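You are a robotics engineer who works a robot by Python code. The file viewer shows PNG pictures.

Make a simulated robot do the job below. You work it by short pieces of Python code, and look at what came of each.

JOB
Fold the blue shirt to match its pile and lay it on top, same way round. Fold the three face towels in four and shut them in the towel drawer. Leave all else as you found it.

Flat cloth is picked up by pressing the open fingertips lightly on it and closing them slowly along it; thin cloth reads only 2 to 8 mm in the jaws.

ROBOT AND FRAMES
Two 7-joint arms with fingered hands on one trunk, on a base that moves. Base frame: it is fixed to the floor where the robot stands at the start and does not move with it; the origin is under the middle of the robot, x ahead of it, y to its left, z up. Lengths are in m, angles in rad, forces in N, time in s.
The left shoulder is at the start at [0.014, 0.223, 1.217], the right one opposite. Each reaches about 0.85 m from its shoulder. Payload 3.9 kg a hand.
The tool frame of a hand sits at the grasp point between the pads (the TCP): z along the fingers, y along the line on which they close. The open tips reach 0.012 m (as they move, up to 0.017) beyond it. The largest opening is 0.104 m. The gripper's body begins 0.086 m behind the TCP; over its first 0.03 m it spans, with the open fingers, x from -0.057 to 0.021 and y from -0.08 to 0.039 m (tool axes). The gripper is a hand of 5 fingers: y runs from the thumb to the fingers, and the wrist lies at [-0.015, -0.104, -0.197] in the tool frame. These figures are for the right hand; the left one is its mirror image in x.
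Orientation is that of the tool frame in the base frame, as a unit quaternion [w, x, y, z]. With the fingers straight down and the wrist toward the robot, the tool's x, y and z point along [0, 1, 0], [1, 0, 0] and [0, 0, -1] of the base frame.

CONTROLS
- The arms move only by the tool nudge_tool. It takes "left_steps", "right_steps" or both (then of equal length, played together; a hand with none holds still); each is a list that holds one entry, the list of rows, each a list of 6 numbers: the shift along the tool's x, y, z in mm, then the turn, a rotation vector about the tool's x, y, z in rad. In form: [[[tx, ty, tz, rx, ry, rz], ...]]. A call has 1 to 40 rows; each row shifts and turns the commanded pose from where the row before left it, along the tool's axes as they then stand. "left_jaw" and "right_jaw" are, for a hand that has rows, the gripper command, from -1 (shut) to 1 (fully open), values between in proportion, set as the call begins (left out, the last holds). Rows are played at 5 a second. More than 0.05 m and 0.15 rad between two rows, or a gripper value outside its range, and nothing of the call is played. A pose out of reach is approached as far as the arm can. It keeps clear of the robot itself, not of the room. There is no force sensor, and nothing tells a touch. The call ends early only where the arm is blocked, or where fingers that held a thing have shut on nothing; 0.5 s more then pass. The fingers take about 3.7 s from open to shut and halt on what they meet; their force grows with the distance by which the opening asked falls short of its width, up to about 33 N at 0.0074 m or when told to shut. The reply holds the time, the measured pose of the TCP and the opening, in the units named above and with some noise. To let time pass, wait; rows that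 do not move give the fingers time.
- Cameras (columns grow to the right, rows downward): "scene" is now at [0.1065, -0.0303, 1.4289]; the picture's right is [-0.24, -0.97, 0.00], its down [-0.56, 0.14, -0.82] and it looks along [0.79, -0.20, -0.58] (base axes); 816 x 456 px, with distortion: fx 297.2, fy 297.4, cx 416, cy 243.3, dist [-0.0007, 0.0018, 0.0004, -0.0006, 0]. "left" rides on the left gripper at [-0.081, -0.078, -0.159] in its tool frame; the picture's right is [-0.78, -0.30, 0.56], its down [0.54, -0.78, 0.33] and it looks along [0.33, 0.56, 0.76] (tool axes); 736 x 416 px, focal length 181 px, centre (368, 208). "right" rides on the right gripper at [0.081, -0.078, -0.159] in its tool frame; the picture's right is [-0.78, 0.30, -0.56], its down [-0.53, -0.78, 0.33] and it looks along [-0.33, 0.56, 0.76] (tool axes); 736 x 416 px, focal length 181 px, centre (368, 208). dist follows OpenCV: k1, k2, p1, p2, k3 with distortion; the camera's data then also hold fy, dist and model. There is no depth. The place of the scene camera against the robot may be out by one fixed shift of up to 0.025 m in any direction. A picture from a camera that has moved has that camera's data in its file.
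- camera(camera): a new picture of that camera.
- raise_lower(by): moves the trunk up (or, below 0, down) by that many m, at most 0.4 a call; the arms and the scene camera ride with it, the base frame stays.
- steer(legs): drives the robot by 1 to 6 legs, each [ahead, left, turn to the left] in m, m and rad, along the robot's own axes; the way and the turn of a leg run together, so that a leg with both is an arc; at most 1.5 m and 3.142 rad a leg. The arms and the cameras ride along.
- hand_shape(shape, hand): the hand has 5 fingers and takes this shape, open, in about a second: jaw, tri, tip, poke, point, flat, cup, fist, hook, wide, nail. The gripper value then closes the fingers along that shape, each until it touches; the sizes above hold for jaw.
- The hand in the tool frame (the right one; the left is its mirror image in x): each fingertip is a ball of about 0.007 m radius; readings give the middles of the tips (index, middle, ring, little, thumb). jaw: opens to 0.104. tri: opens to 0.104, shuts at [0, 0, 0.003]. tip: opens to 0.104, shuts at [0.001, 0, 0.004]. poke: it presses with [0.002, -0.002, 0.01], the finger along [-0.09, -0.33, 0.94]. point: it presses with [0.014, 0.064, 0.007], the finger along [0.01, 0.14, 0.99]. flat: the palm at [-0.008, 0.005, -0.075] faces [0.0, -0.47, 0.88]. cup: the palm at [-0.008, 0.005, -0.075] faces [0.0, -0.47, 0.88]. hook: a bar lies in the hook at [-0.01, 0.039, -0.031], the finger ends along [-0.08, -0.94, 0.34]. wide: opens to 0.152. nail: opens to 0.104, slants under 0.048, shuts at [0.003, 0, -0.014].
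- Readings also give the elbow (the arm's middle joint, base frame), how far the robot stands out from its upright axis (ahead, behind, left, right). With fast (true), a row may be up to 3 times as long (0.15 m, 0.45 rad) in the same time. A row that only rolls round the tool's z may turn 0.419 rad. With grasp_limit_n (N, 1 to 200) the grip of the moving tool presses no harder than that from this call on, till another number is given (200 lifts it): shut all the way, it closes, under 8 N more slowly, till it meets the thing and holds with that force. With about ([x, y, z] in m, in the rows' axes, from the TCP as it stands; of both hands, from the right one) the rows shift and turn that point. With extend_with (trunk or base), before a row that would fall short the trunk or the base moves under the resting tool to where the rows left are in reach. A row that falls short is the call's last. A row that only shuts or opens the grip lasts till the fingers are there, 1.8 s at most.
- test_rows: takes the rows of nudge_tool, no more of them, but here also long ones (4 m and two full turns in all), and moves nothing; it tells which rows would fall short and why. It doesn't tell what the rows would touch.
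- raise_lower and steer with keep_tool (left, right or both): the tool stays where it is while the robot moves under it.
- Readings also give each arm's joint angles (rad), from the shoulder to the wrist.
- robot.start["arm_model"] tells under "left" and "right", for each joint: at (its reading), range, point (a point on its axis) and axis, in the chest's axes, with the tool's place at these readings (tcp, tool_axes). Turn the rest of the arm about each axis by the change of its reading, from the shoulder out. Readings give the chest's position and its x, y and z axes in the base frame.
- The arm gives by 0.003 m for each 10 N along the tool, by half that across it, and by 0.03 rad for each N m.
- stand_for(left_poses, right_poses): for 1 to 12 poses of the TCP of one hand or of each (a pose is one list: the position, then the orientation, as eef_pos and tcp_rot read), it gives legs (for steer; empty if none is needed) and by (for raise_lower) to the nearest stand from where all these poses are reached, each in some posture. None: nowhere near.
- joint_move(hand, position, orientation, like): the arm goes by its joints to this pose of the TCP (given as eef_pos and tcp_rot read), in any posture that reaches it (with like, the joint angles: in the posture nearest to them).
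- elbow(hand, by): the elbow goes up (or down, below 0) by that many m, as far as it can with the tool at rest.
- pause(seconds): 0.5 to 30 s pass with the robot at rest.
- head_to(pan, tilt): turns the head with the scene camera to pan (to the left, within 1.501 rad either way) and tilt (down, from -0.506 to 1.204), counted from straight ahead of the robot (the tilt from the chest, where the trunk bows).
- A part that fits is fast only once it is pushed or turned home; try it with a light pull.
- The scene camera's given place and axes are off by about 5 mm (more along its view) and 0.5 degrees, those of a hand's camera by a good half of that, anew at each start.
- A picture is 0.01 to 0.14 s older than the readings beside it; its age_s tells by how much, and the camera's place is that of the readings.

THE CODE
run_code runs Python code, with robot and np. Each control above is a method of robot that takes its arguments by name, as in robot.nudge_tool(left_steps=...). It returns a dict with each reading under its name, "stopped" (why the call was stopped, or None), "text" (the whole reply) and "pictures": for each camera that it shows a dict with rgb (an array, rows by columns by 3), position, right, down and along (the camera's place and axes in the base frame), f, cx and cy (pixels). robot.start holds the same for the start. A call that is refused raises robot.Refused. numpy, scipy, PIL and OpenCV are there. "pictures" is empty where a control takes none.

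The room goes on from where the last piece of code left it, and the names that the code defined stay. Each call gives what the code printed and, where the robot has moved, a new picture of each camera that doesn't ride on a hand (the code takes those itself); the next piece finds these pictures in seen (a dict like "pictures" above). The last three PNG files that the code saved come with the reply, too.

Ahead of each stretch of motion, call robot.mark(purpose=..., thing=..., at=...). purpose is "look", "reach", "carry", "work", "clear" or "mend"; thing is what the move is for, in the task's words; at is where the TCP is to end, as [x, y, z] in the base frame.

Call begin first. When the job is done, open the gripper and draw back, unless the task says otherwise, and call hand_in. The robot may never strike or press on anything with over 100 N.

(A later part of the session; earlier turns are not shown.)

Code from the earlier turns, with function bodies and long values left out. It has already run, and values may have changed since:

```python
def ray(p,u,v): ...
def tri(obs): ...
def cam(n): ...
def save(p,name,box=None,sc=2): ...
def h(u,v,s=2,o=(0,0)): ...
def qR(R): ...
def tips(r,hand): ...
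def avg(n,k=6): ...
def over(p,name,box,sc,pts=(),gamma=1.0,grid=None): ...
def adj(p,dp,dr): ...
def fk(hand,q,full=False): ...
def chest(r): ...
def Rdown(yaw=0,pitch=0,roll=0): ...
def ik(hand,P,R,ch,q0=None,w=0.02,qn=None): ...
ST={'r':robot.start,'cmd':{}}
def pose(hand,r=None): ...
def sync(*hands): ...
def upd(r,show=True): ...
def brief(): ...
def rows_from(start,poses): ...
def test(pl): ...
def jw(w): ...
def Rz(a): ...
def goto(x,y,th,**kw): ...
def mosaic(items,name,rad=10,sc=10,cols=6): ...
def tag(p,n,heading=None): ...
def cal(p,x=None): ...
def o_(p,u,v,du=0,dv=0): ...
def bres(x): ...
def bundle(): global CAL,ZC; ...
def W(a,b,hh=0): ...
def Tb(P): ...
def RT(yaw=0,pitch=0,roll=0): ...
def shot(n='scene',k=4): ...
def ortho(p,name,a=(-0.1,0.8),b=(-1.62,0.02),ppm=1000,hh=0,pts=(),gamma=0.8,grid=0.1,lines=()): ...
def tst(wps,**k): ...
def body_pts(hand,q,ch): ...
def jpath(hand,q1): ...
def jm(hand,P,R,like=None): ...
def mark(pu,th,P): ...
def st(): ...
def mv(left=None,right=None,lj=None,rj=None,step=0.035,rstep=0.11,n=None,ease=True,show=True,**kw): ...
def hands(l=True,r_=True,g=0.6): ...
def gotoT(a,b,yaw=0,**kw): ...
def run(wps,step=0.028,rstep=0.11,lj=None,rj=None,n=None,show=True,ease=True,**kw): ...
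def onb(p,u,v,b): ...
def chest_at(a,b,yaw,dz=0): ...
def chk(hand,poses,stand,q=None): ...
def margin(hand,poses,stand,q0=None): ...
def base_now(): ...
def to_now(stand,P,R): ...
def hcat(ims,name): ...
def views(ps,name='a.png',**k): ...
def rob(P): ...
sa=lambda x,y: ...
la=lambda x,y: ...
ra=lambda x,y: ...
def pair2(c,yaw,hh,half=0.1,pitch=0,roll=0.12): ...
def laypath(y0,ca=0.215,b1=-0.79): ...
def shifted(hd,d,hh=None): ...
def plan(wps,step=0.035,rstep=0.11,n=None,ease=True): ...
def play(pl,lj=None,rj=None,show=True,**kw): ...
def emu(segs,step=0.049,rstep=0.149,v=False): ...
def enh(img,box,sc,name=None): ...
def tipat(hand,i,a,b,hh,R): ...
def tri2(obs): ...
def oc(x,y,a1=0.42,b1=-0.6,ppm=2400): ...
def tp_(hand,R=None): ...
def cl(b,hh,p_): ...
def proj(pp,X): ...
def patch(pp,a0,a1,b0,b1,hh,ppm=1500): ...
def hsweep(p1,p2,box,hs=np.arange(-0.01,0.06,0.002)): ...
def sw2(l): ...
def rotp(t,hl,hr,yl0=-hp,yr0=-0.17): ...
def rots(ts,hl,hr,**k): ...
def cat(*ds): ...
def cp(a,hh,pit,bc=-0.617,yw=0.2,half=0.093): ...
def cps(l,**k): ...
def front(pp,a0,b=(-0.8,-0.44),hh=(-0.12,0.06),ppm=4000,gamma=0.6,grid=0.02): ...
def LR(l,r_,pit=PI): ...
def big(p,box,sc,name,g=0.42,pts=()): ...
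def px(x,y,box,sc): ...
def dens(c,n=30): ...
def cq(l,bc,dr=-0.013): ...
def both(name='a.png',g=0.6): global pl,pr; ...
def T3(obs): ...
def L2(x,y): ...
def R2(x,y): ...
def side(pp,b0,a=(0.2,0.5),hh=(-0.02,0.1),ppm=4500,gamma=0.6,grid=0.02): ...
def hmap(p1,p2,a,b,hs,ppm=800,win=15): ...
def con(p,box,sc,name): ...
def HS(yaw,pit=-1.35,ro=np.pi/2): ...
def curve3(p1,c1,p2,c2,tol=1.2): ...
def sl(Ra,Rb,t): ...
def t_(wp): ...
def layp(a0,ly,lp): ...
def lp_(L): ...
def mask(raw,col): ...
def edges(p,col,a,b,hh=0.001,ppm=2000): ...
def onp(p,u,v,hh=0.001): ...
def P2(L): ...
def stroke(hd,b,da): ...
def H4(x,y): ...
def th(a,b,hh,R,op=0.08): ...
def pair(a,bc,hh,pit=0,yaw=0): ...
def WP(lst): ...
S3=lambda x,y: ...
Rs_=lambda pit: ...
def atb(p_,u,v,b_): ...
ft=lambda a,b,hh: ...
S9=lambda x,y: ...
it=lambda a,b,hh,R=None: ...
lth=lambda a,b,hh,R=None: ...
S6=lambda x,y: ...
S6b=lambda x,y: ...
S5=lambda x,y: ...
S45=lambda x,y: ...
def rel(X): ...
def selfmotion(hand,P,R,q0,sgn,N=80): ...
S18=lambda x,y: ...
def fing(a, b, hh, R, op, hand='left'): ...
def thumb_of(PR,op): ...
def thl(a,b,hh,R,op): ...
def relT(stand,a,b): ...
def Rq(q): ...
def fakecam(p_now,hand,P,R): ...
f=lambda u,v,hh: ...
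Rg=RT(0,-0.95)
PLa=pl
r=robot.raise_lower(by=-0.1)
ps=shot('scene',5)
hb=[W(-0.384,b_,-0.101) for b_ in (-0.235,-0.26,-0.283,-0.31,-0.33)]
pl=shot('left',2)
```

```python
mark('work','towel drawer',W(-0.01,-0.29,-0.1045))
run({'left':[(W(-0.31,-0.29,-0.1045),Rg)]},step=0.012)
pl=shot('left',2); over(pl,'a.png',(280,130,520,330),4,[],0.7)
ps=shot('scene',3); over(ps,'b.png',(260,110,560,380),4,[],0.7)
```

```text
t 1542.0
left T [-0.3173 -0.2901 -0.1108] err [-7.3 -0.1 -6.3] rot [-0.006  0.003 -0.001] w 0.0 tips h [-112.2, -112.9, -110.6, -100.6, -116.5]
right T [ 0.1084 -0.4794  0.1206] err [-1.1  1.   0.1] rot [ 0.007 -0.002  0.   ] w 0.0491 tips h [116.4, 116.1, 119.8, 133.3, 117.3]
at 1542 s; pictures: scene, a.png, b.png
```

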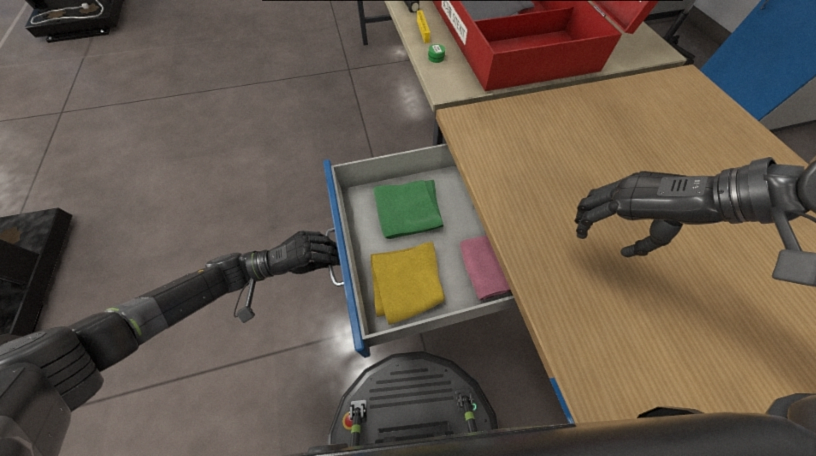

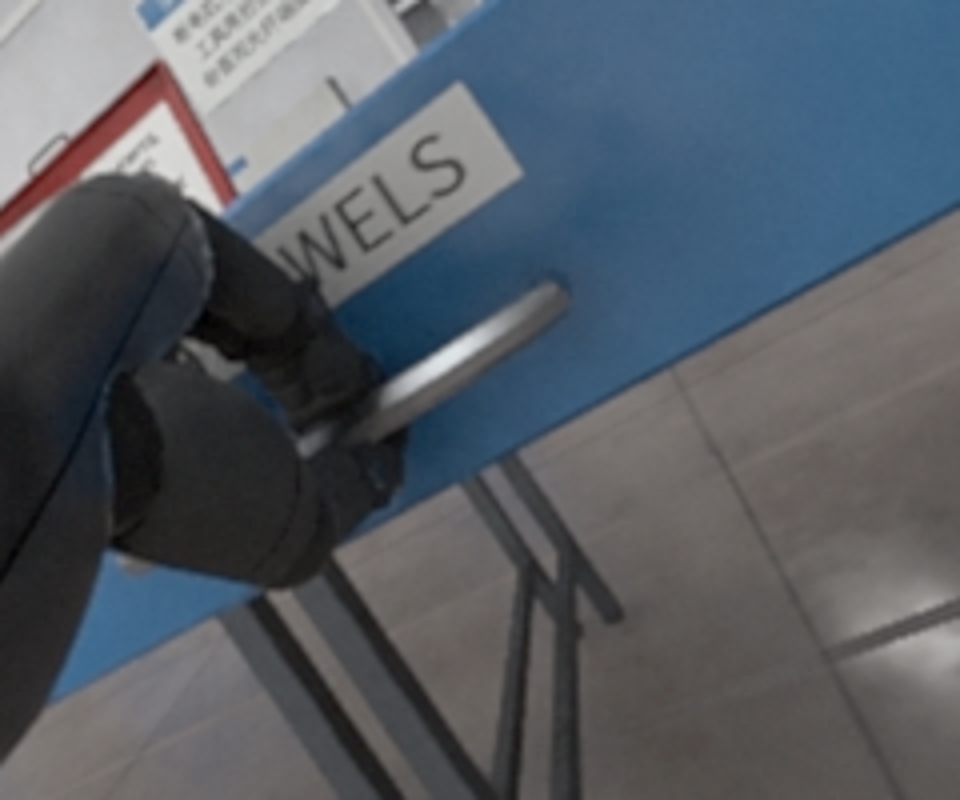

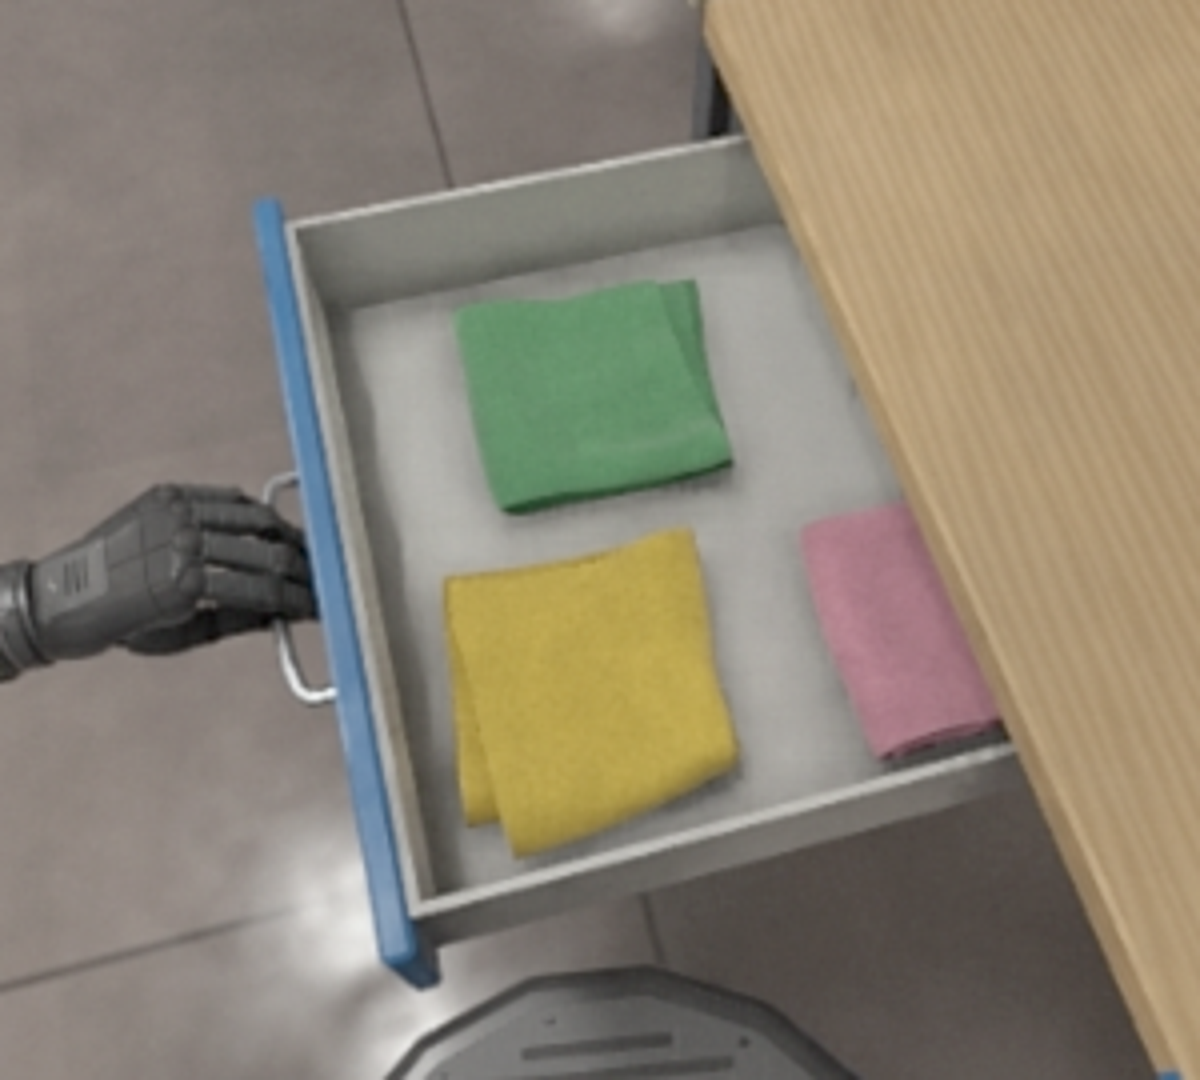

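```python
def ata(p,u,v,bb):
    d=ray(p,u,v); o=np.array(p['position']); A=Tb(o); B=Tb(o+d*0.3); t=(bb-A[1])/(B[1]-A[1]); return np.round(A+t*(B-A),4)
print(ata(pl,410.5,173,-0.363),ata(pl,394.5,150,-0.363))
print([Tb(x) for x in tips(ST['r'],'left')])
run({'left':[(W(-0.29,-0.29,-0.108),Rg),(W(-0.035,-0.29,-0.108),Rg)]},step=0.015)
pl=shot('left',2); over(pl,'a.png',(280,100,620,330),4,[],0.7,grid=20)
ps=shot('scene',3); over(ps,'b.png',(330,100,600,360),4,[],0.7)
```

```text
[-0.3227 -0.363  -0.0766] [-0.3292 -0.363  -0.0524]
[array([-0.3151, -0.2959, -0.1122]), array([-0.3177, -0.2824, -0.1129]), array([-0.3195, -0.2631, -0.1106]), array([-0.3264, -0.2483, -0.1006]), array([-0.3205, -0.2894, -0.1165])]
t 1546.4
left T [-0.0406 -0.2896 -0.1137] err [-5.6  0.4 -5.7] rot [-0.004 -0.001  0.003] w 0.0 tips h [-115.1, -116.6, -113.5, -104.1, -120.4]
right T [ 0.1099 -0.48    0.1201] err [ 0.5  0.4 -0.4] rot [0.008 0.001 0.   ] w 0.0491 tips h [116.0, 115.6, 119.3, 132.9, 116.7]
at 1546 s; pictures: scene, a.png, b.png
```

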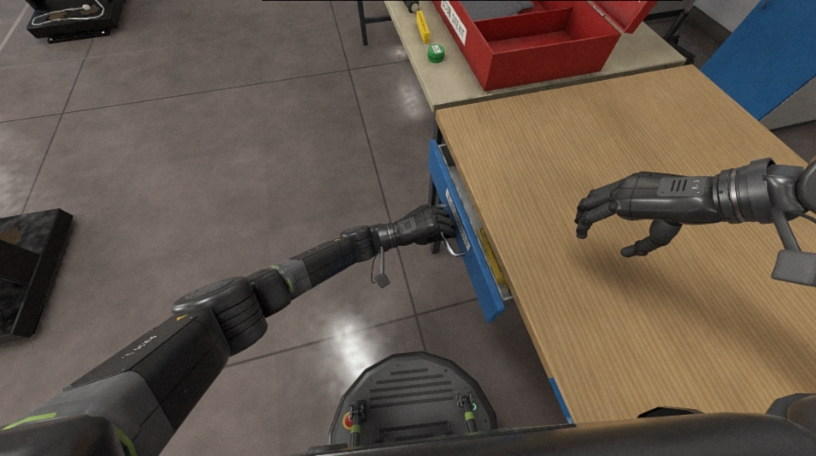

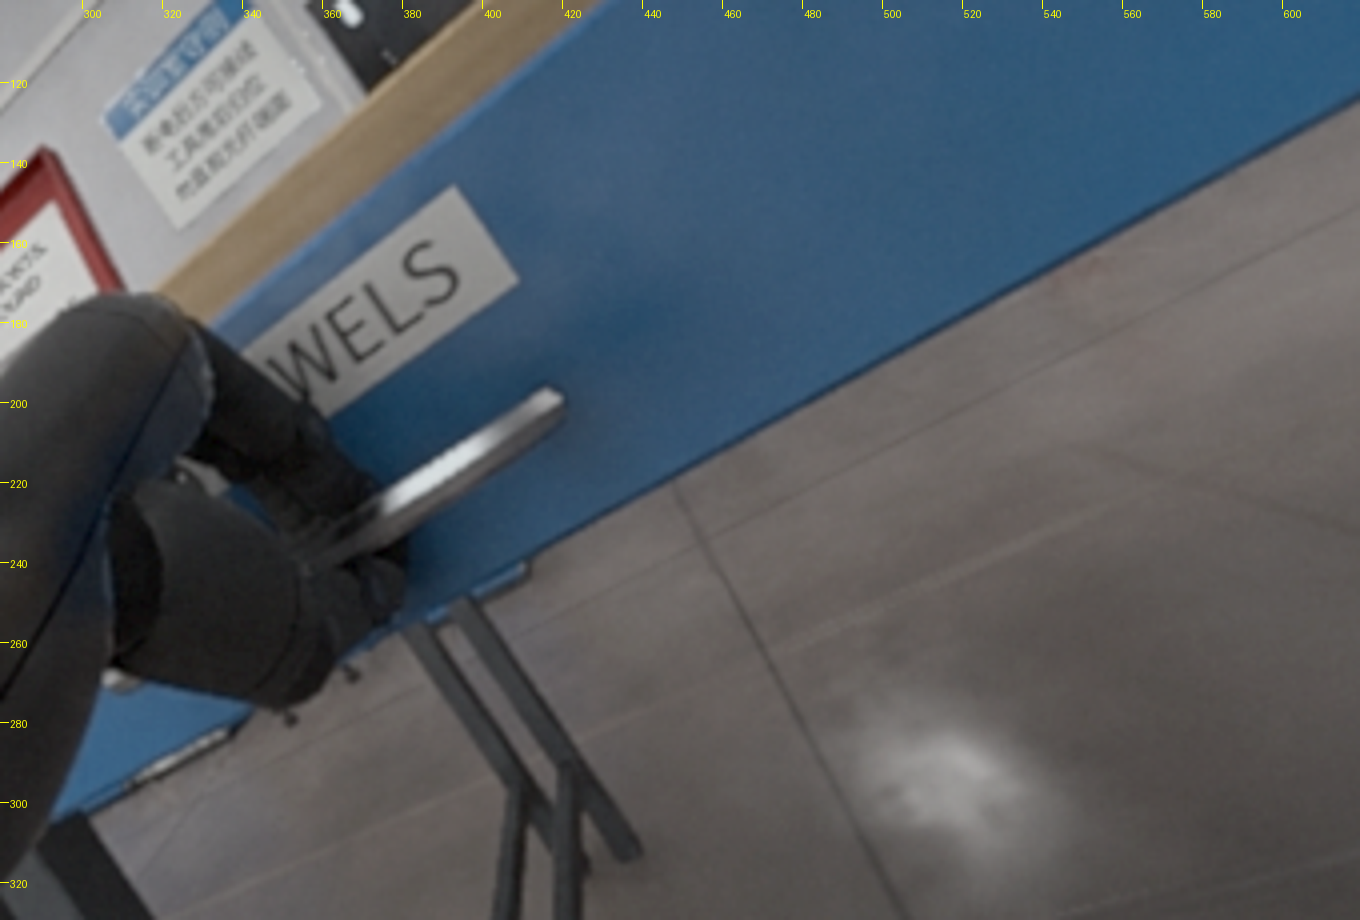

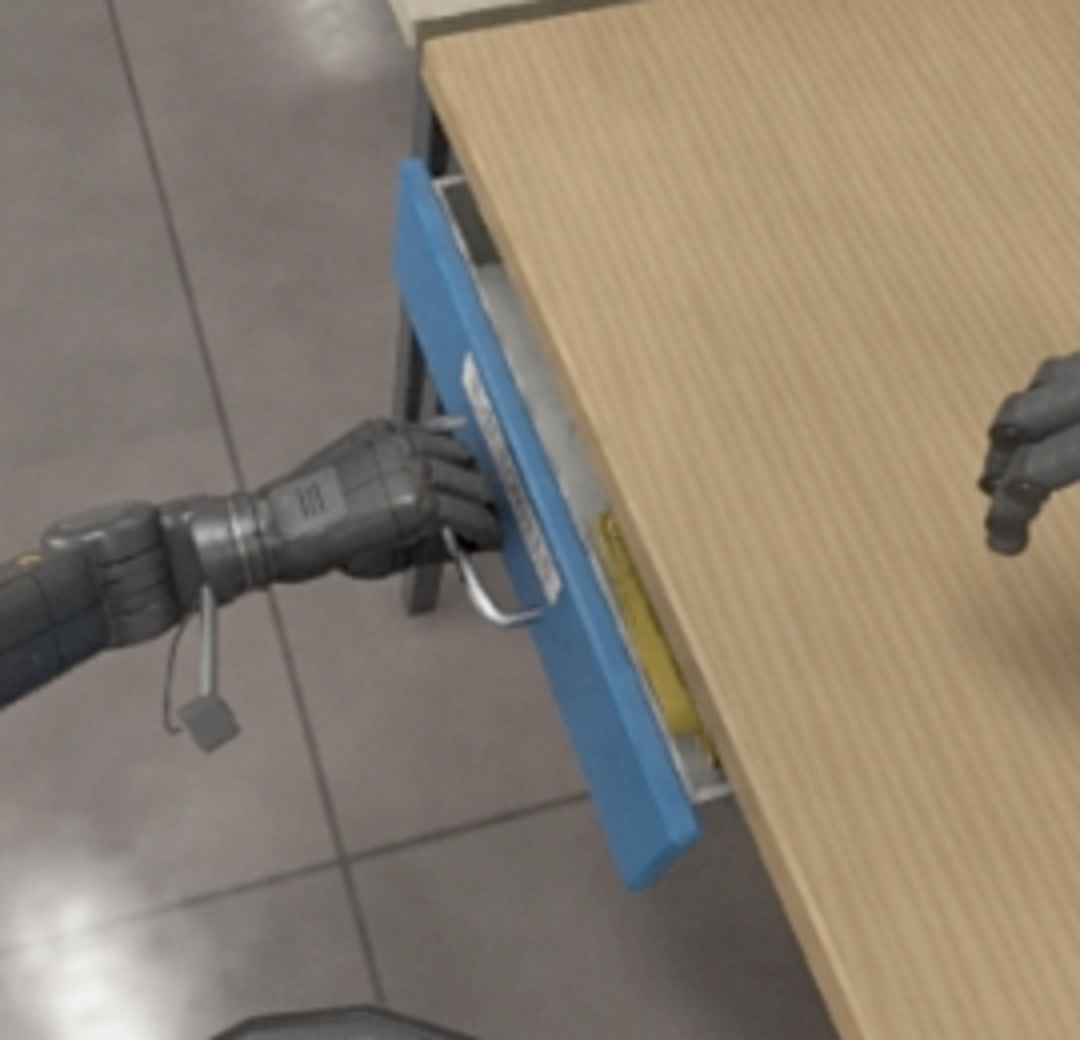

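```python
print('open',onp(ps,327,357,-0.033),'now',onp(ps,497.3,311.8,-0.033),'bottom',onp(ps,487.5,322,-0.134))
print([Tb(x) for x in tips(ST['r'],'left')])
```

```text
open [-0.3435 -0.5106 -0.033 ] now [-0.0307 -0.5145 -0.033 ] bottom [-0.0251 -0.5116 -0.134 ]
[array([-0.0385, -0.2954, -0.1151]), array([-0.0413, -0.282 , -0.1166]), array([-0.0429, -0.2626, -0.1135]), array([-0.0505, -0.2475, -0.1041]), array([-0.044 , -0.2908, -0.1204])]
at 1546 s; pictures: none, as the robot has not moved
```

```python
run({'left':[(W(0.005,-0.29,-0.109),Rg)]},n=6)
a0=Tb(pose('left')[0])[0]; ac=0.005
for i in range(4):
    ac+=0.004
    run({'left':[(W(ac,-0.29,-0.109),Rg)]},n=1,show=False)
    P=Tb(pose('left')[0]); print(round(ac,4),P,'lag',round(ac-P[0],4),'moved',round(P[0]-a0,4),'right a',Tb(pose('right')[0])[0])
    if P[0]-a0<0.002 or ac-P[0]>0.0095: break
    a0=P[0]
ps=shot('scene',4); over(ps,'b.png',(380,100,600,360),4,[],0.7)
pl=shot('left',2); over(pl,'a.png',(280,20,700,330),3,[],0.7,grid=20)
```

```text
t 1548.0
left T [-0.0005 -0.2894 -0.1138] err [-5.5  0.6 -4.8] rot [-0.003 -0.001  0.006] w 0.0 tips h [-115.2, -116.7, -113.5, -104.1, -120.5]
right T [ 0.1102 -0.4801  0.12  ] err [ 0.8  0.3 -0.5] rot [0.008 0.001 0.   ] w 0.0491 tips h [115.9, 115.5, 119.2, 132.8, 116.6]
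0.009 [ 0.0033 -0.2894 -0.1139] lag 0.0057 moved 0.0038 right a 0.11023193219431898
0.013 [ 0.004  -0.2894 -0.1139] lag 0.009 moved 0.0007 right a 0.10905189518734487
at 1549 s; pictures: scene, b.png, a.png
```

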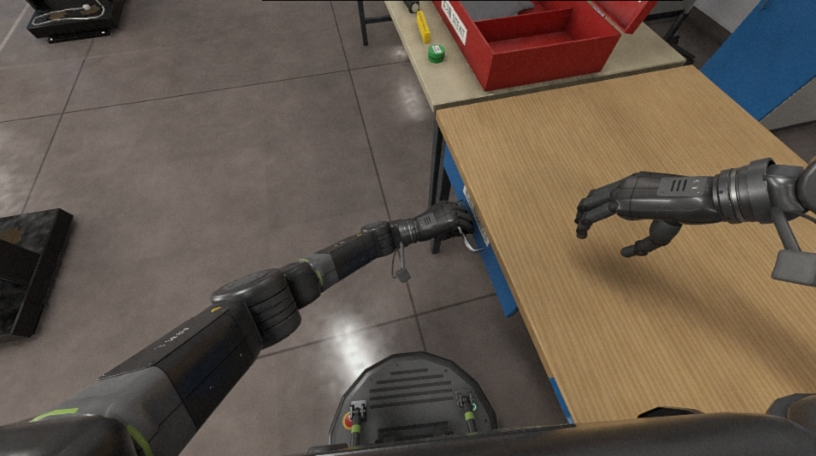

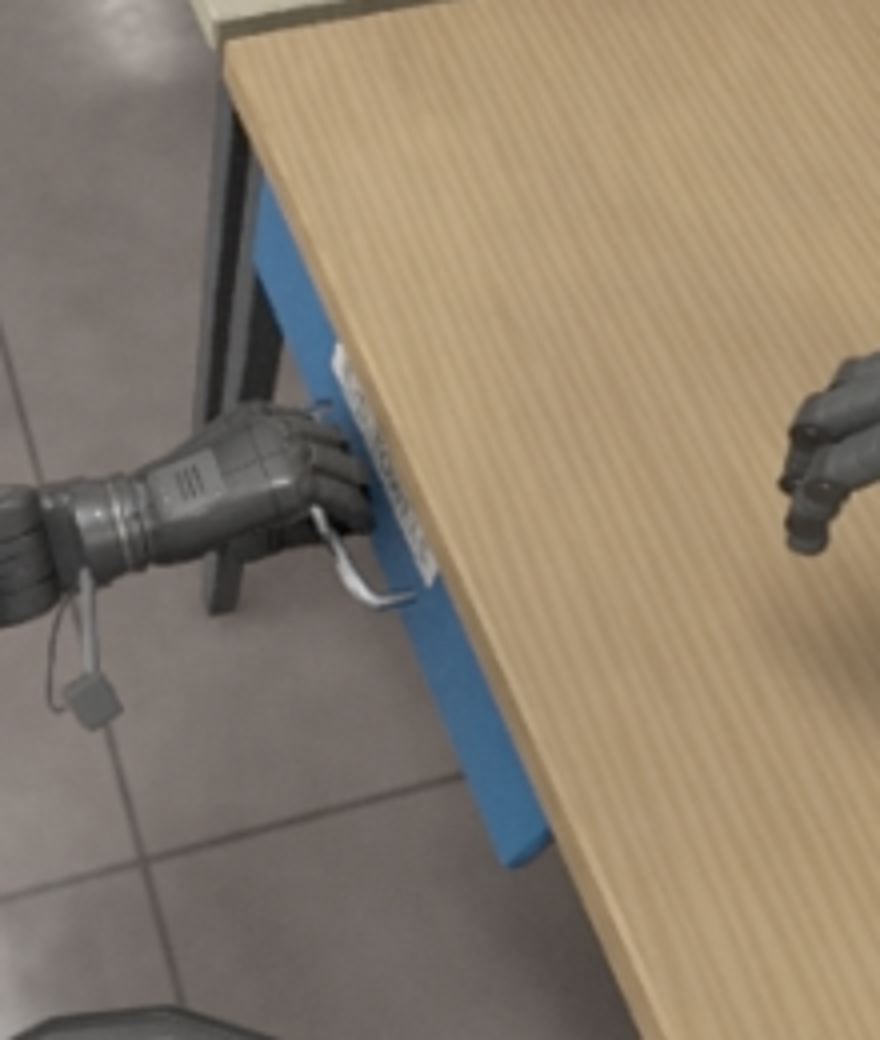

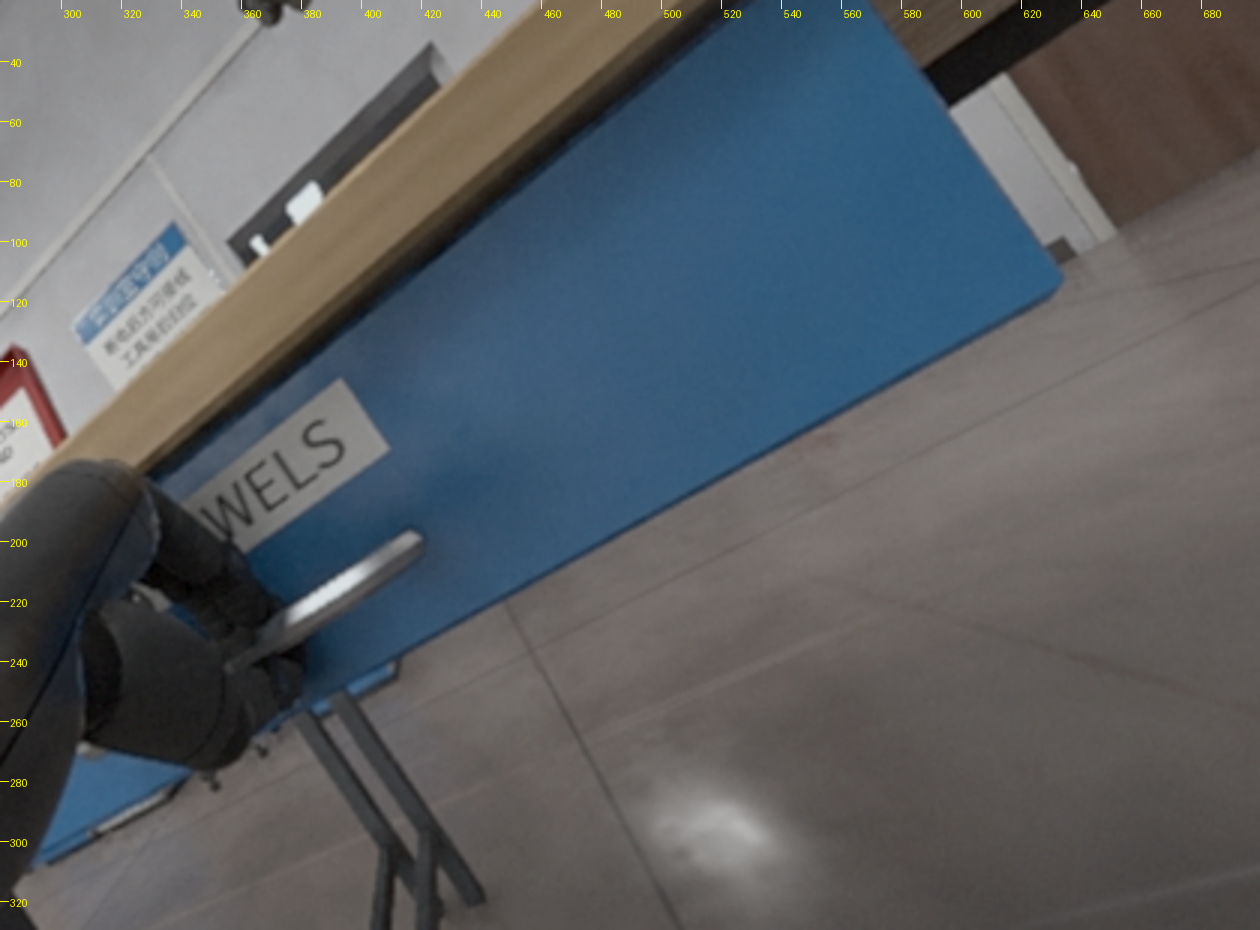

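```python
mark('clear','towel drawer',W(-0.12,-0.3,-0.03))
run({'left':[(W(0.0,-0.29,-0.1115),Rg),(W(-0.007,-0.29,-0.109),Rg)]},n=4,ease=False,lj=0.022)
run({'left':[(W(-0.017,-0.29,-0.1045),Rg)]},n=3,ease=False,lj=0.036)
pl=shot('left',2); over(pl,'c.png',(280,130,520,330),3,[],0.7)
assert ST['r']['left_width']>0.028
run({'left':[(W(-0.045,-0.29,-0.0845),Rg),(W(-0.13,-0.29,-0.03),RT(0.05,-0.85))]},step=0.02)
PLb=shot('left',5); over(PLb,'a.png',(280,20,700,330),3,[],0.7,grid=20)
ps=shot('scene',5); over(ps,'b.png',(380,100,600,360),4,[],0.7)
```

```text
t 1550.4
left T [-0.0107 -0.2866 -0.1122] err [-3.7  3.4 -3.2] rot [-0.007  0.001  0.005] w 0.0229 tips h [-97.1, -97.0, -96.8, -89.5, -128.9]
right T [ 0.1101 -0.4796  0.1199] err [ 0.7  0.8 -0.6] rot [0.008 0.001 0.   ] w 0.0491 tips h [115.8, 115.4, 119.1, 132.7, 116.5]
t 1551.6
left T [-0.0167 -0.2882 -0.1053] err [ 0.3  1.8 -0.8] rot [-0.006 -0.002  0.002] w 0.0406 tips h [-82.8, -81.7, -84.3, -76.8, -128.7]
right T [ 0.1106 -0.48    0.1199] err [ 1.2  0.5 -0.6] rot [0.008 0.001 0.   ] w 0.0491 tips h [115.8, 115.4, 119.1, 132.7, 116.5]
t 1553.9
left T [-0.1295 -0.2891 -0.0303] err [ 0.5  0.9 -0.3] rot [ 0.     0.    -0.001] w 0.0351 tips h [-13.7, -14.7, -10.8, -2.4, -52.3]
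right T [ 0.1106 -0.4799  0.1198] err [ 1.2  0.6 -0.7] rot [0.008 0.001 0.   ] w 0.0491 tips h [115.7, 115.3, 119.0, 132.6, 116.4]
at 1554 s; pictures: scene, c.png, a.png, b.png
```

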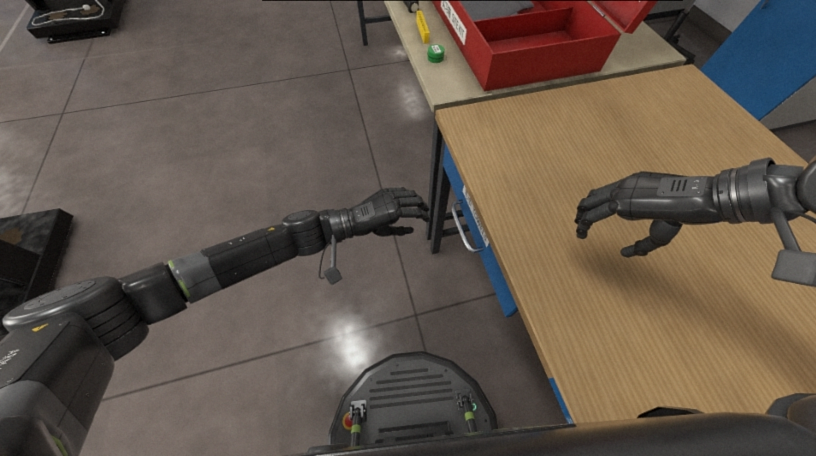

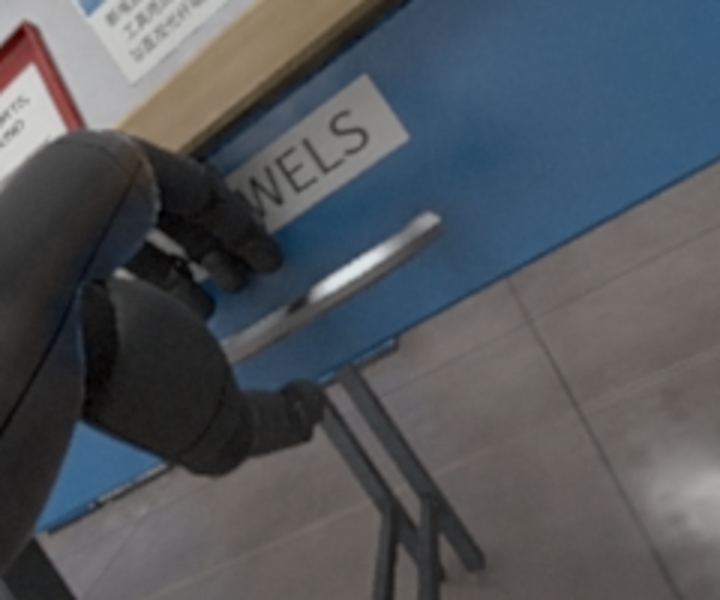

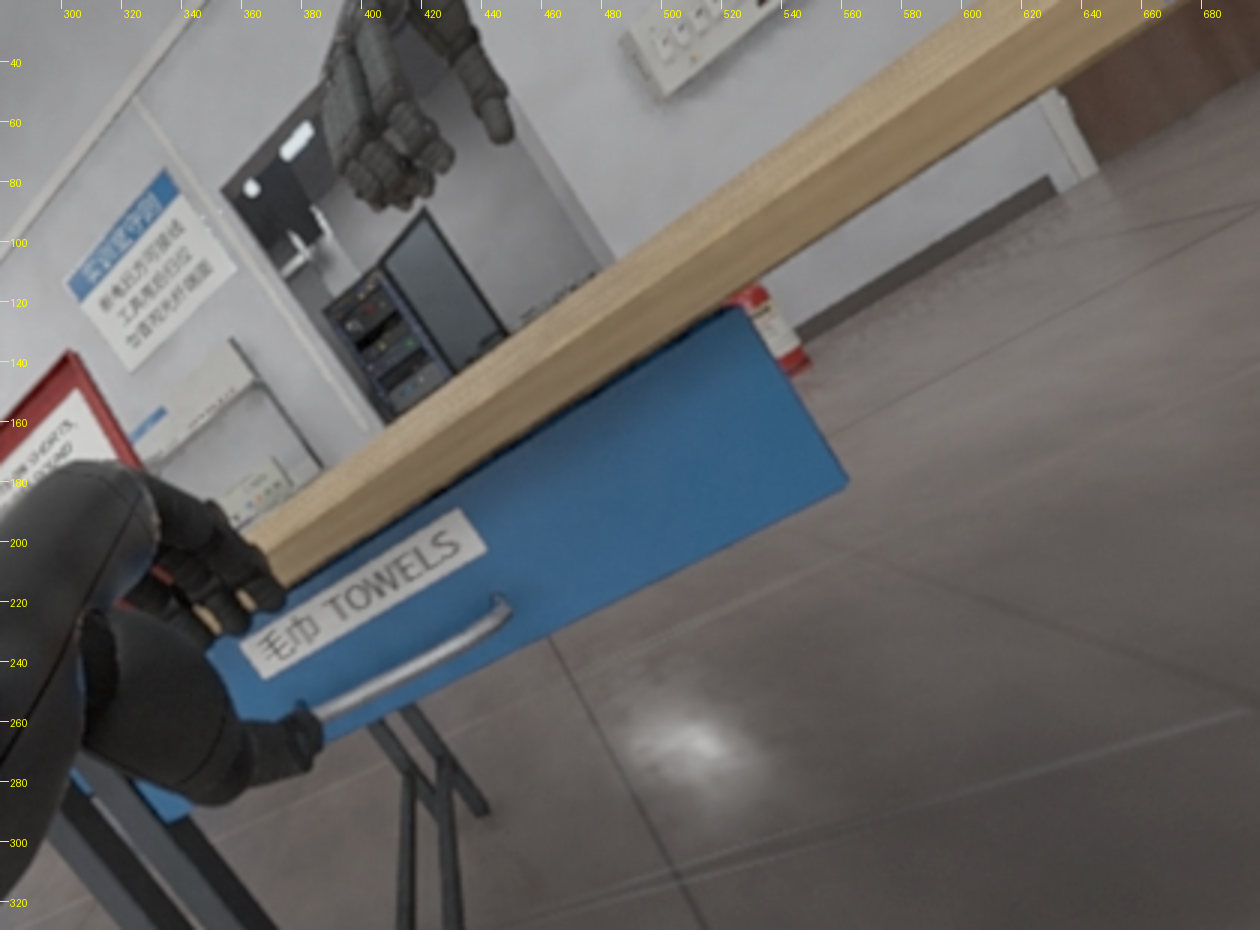

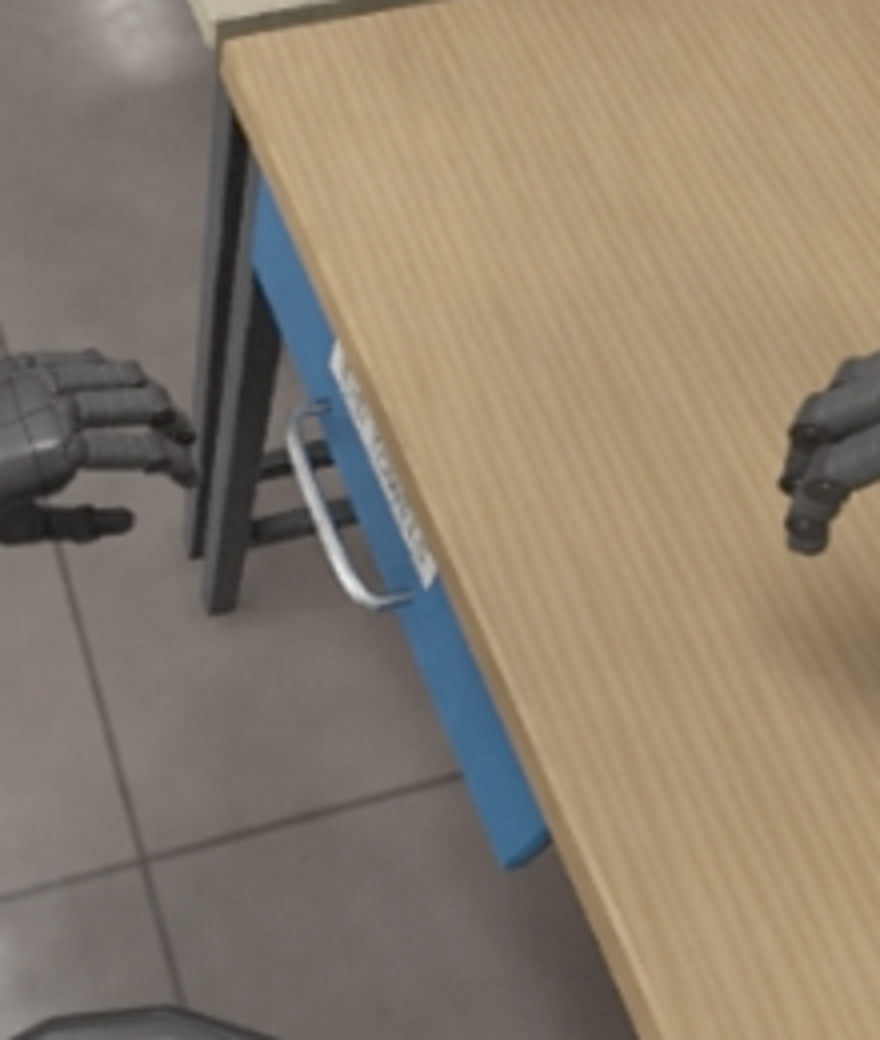

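```python
print('label br',T3([(pl,416.3,175.3),(PLb,442.3,202.6)]),'panel br',ata(PLb,562.5,180.3,-0.508))
mark('clear','towel drawer',W(-0.24,-0.3,0.04))
run({'left':[(W(-0.24,-0.3,0.04),RT(0.3,-0.6))],'right':[(W(0.11,-0.5,0.17),RT(2.1,0))]},n=11,lj=0.1,rj=0.1)
ps=shot('scene',4); over(ps,'b.png',(0,0,816,456),2,[],0.8)
mark('look','blue shirt',pose('right')[0])
r=robot.head_to(pan=-1.5,tilt=0.6); upd(r,False); sync()
ps=shot('scene',5); over(ps,'a.png',(0,0,816,456),2,[],0.8)
```

```text
label br (array([ 0.012, -0.363, -0.076]), [[0.2, -0.1], [-0.1, 0.1]]) panel br [ 0.0104 -0.508  -0.1322]
t 1556.4
left T [-0.2393 -0.2992  0.0396] err [ 0.7  0.8 -0.4] rot [-0.002 -0.005 -0.002] w 0.0965 tips h [68.7, 68.9, 71.2, 83.3, 5.8]
right T [ 0.1104 -0.5002  0.1694] err [ 0.4 -0.2 -0.6] rot [0.004 0.001 0.001] w 0.0952 tips h [166.5, 165.4, 169.5, 186.3, 167.3]
at 1558 s; pictures: scene, b.png, a.png
```

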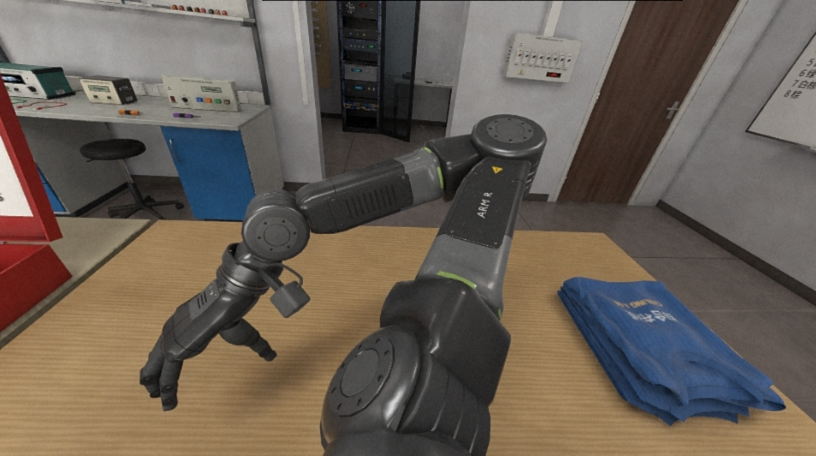

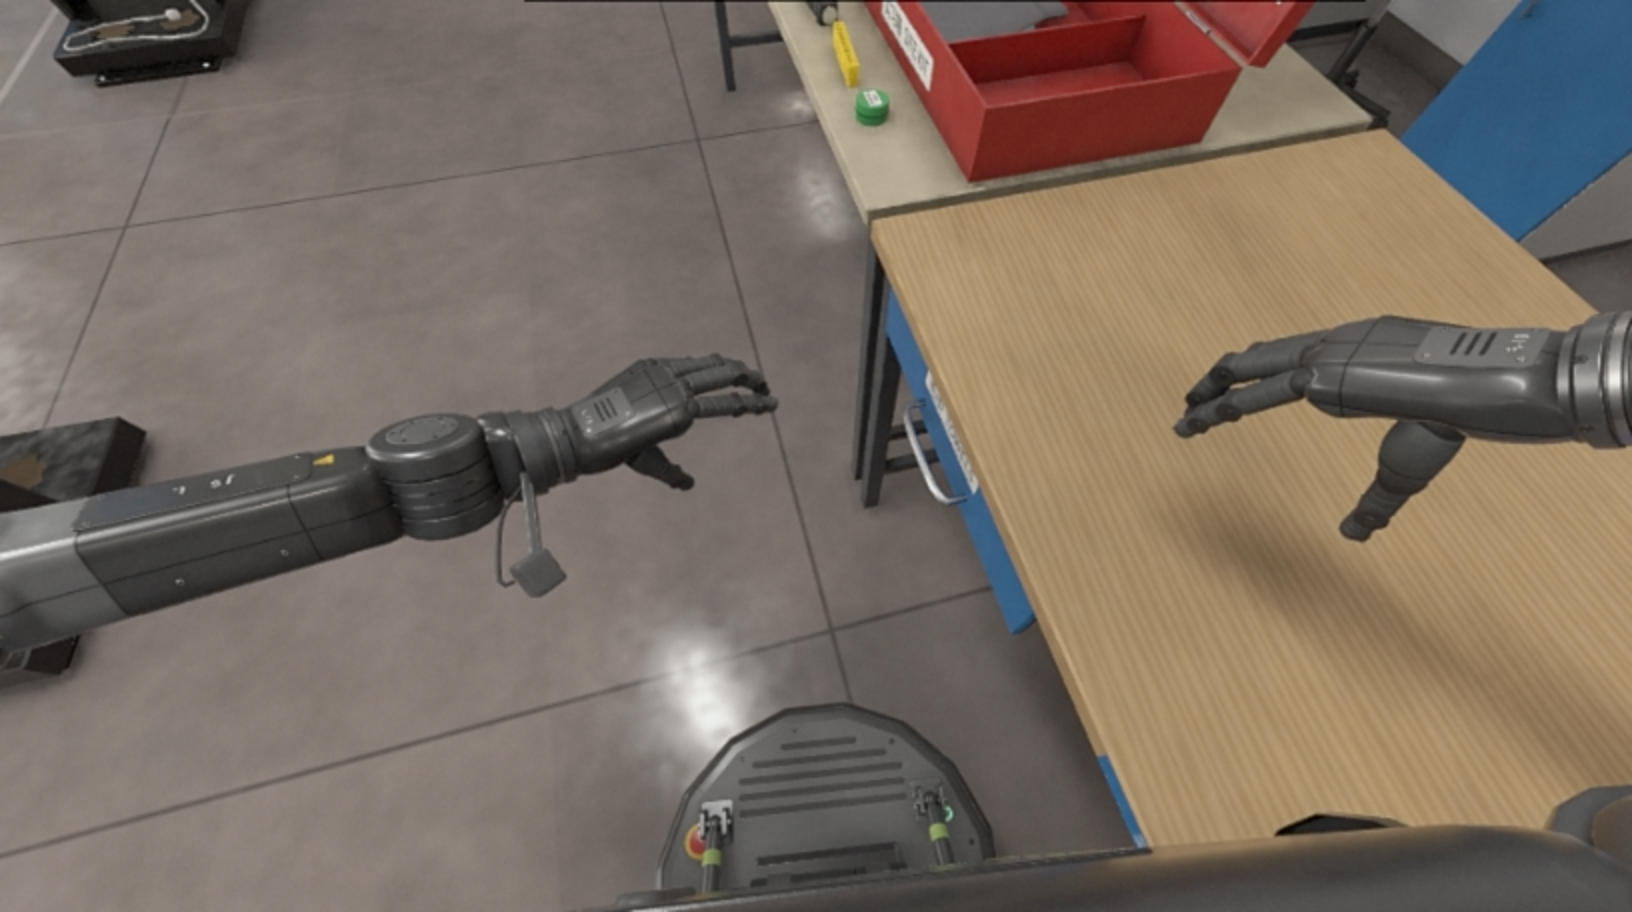

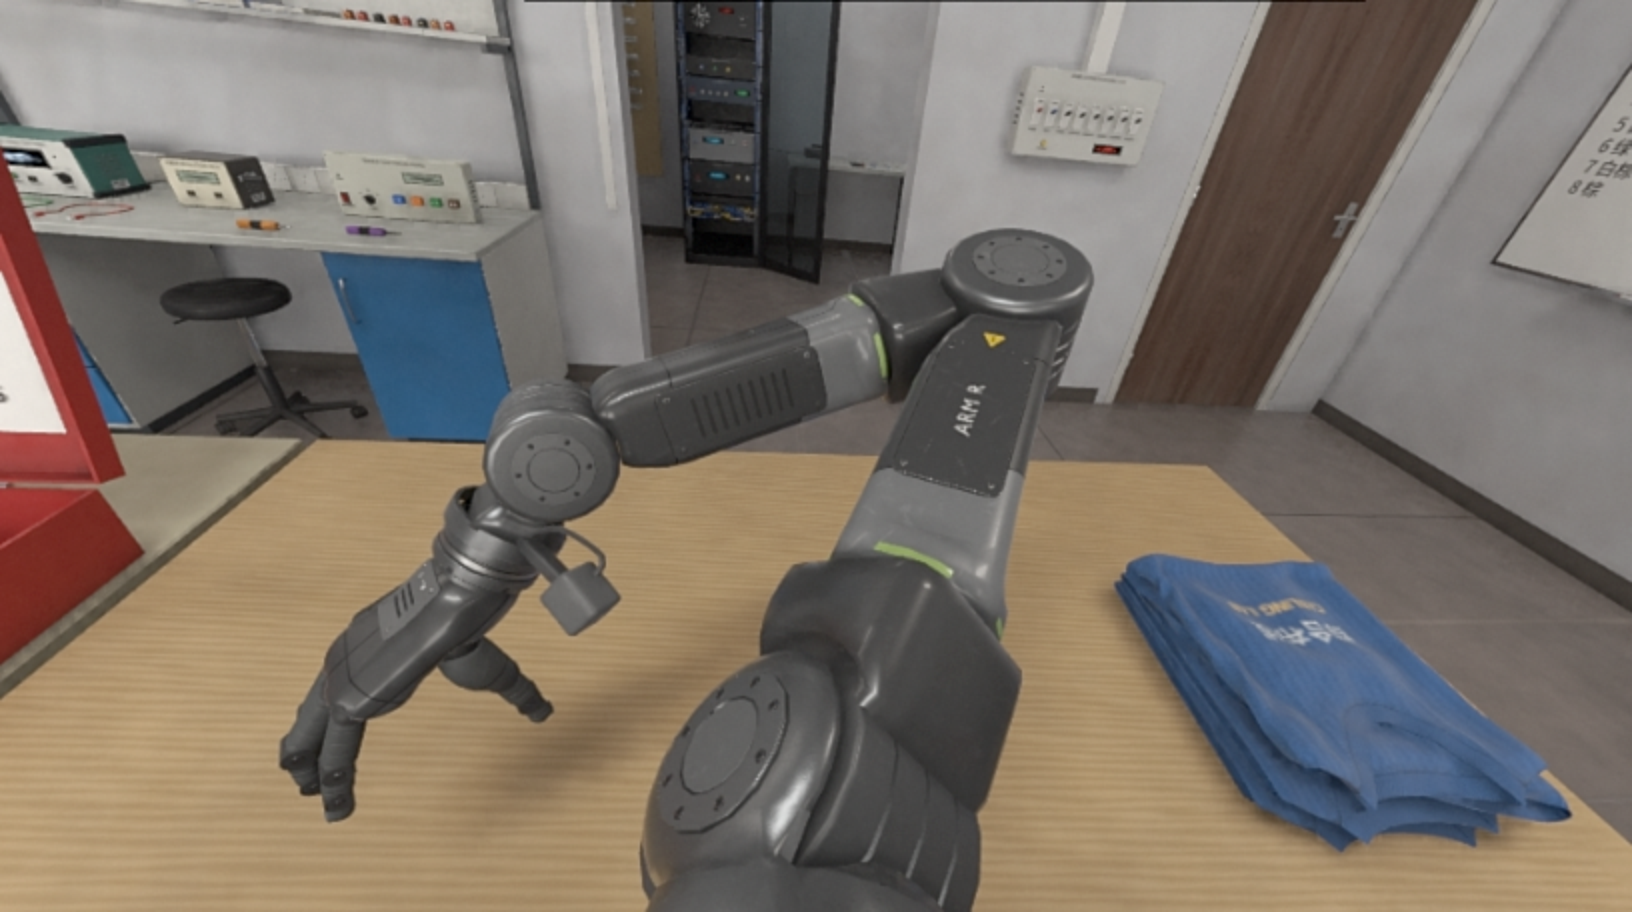

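```python
ortho(ps,'a.png',a=(0.0,0.55),b=(-1.62,-1.1),ppm=1800,hh=0.06,grid=0.05,lines=[[(0.08,-1.205),(0.43,-1.205),(0.43,-1.485),(0.08,-1.485),(0.08,-1.205)]])
over(ps,'b.png',(540,260,816,440),5,[],0.7)
```

```text
at 1558 s; pictures: a.png, b.png
```

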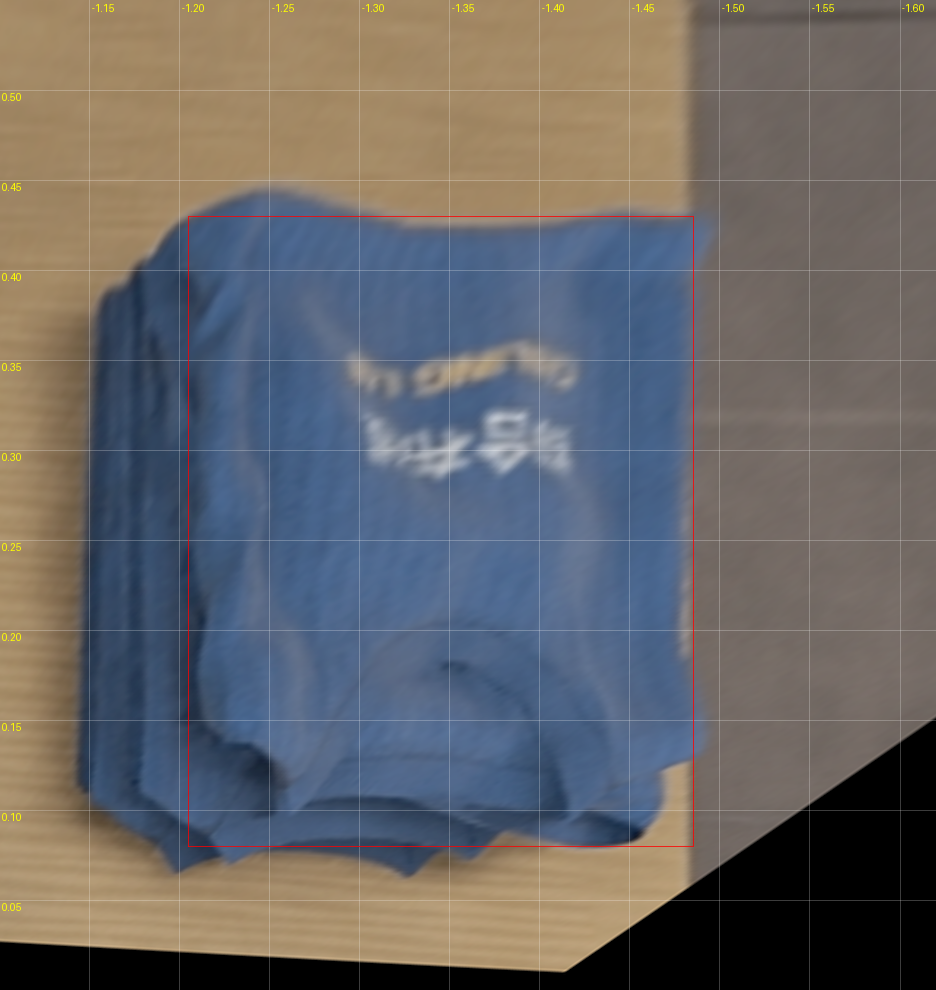

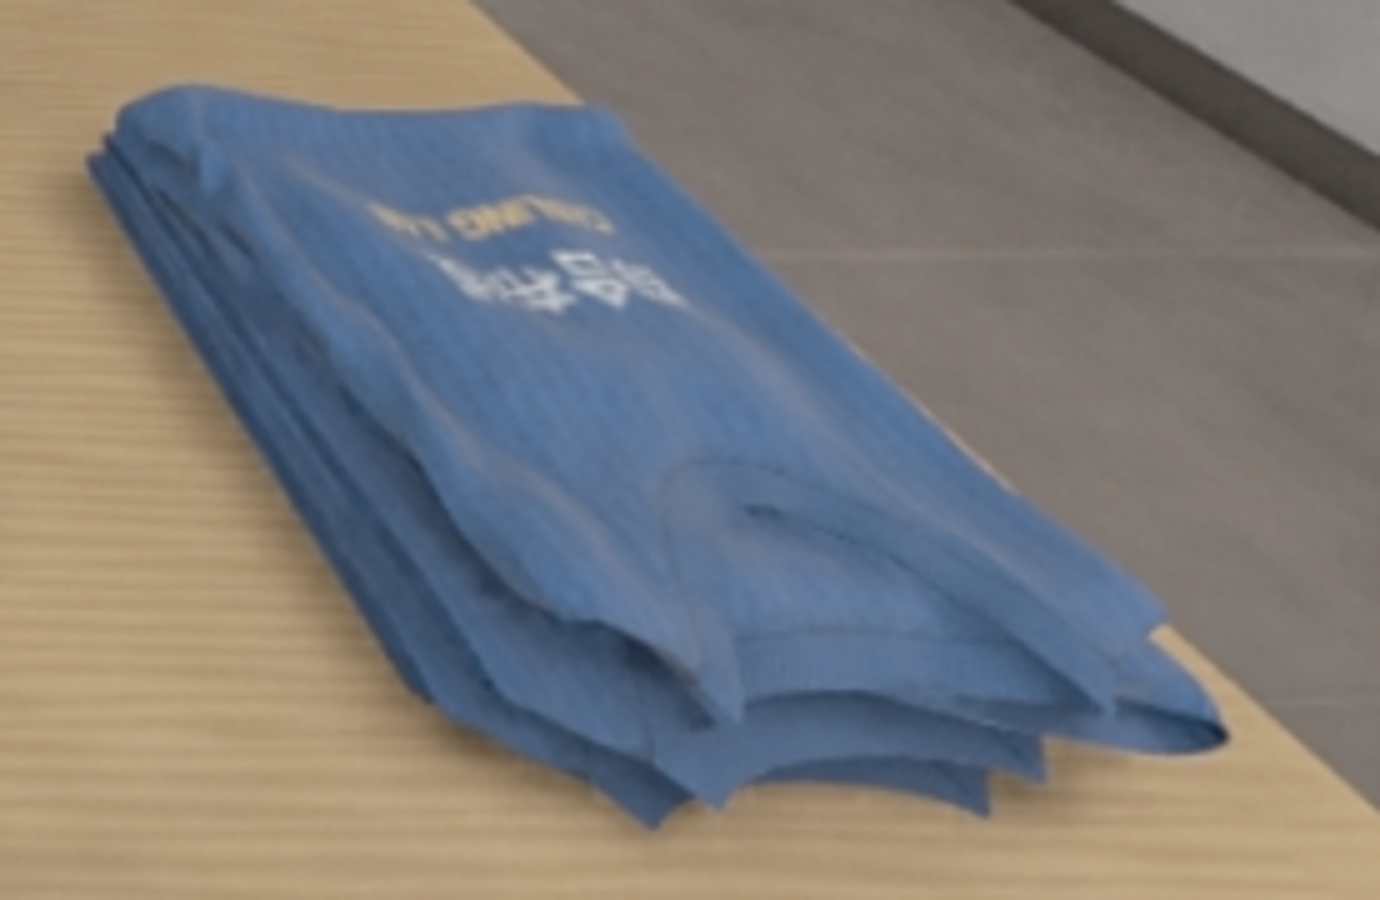

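Request:
hand_in()

```text
Handed in.
```

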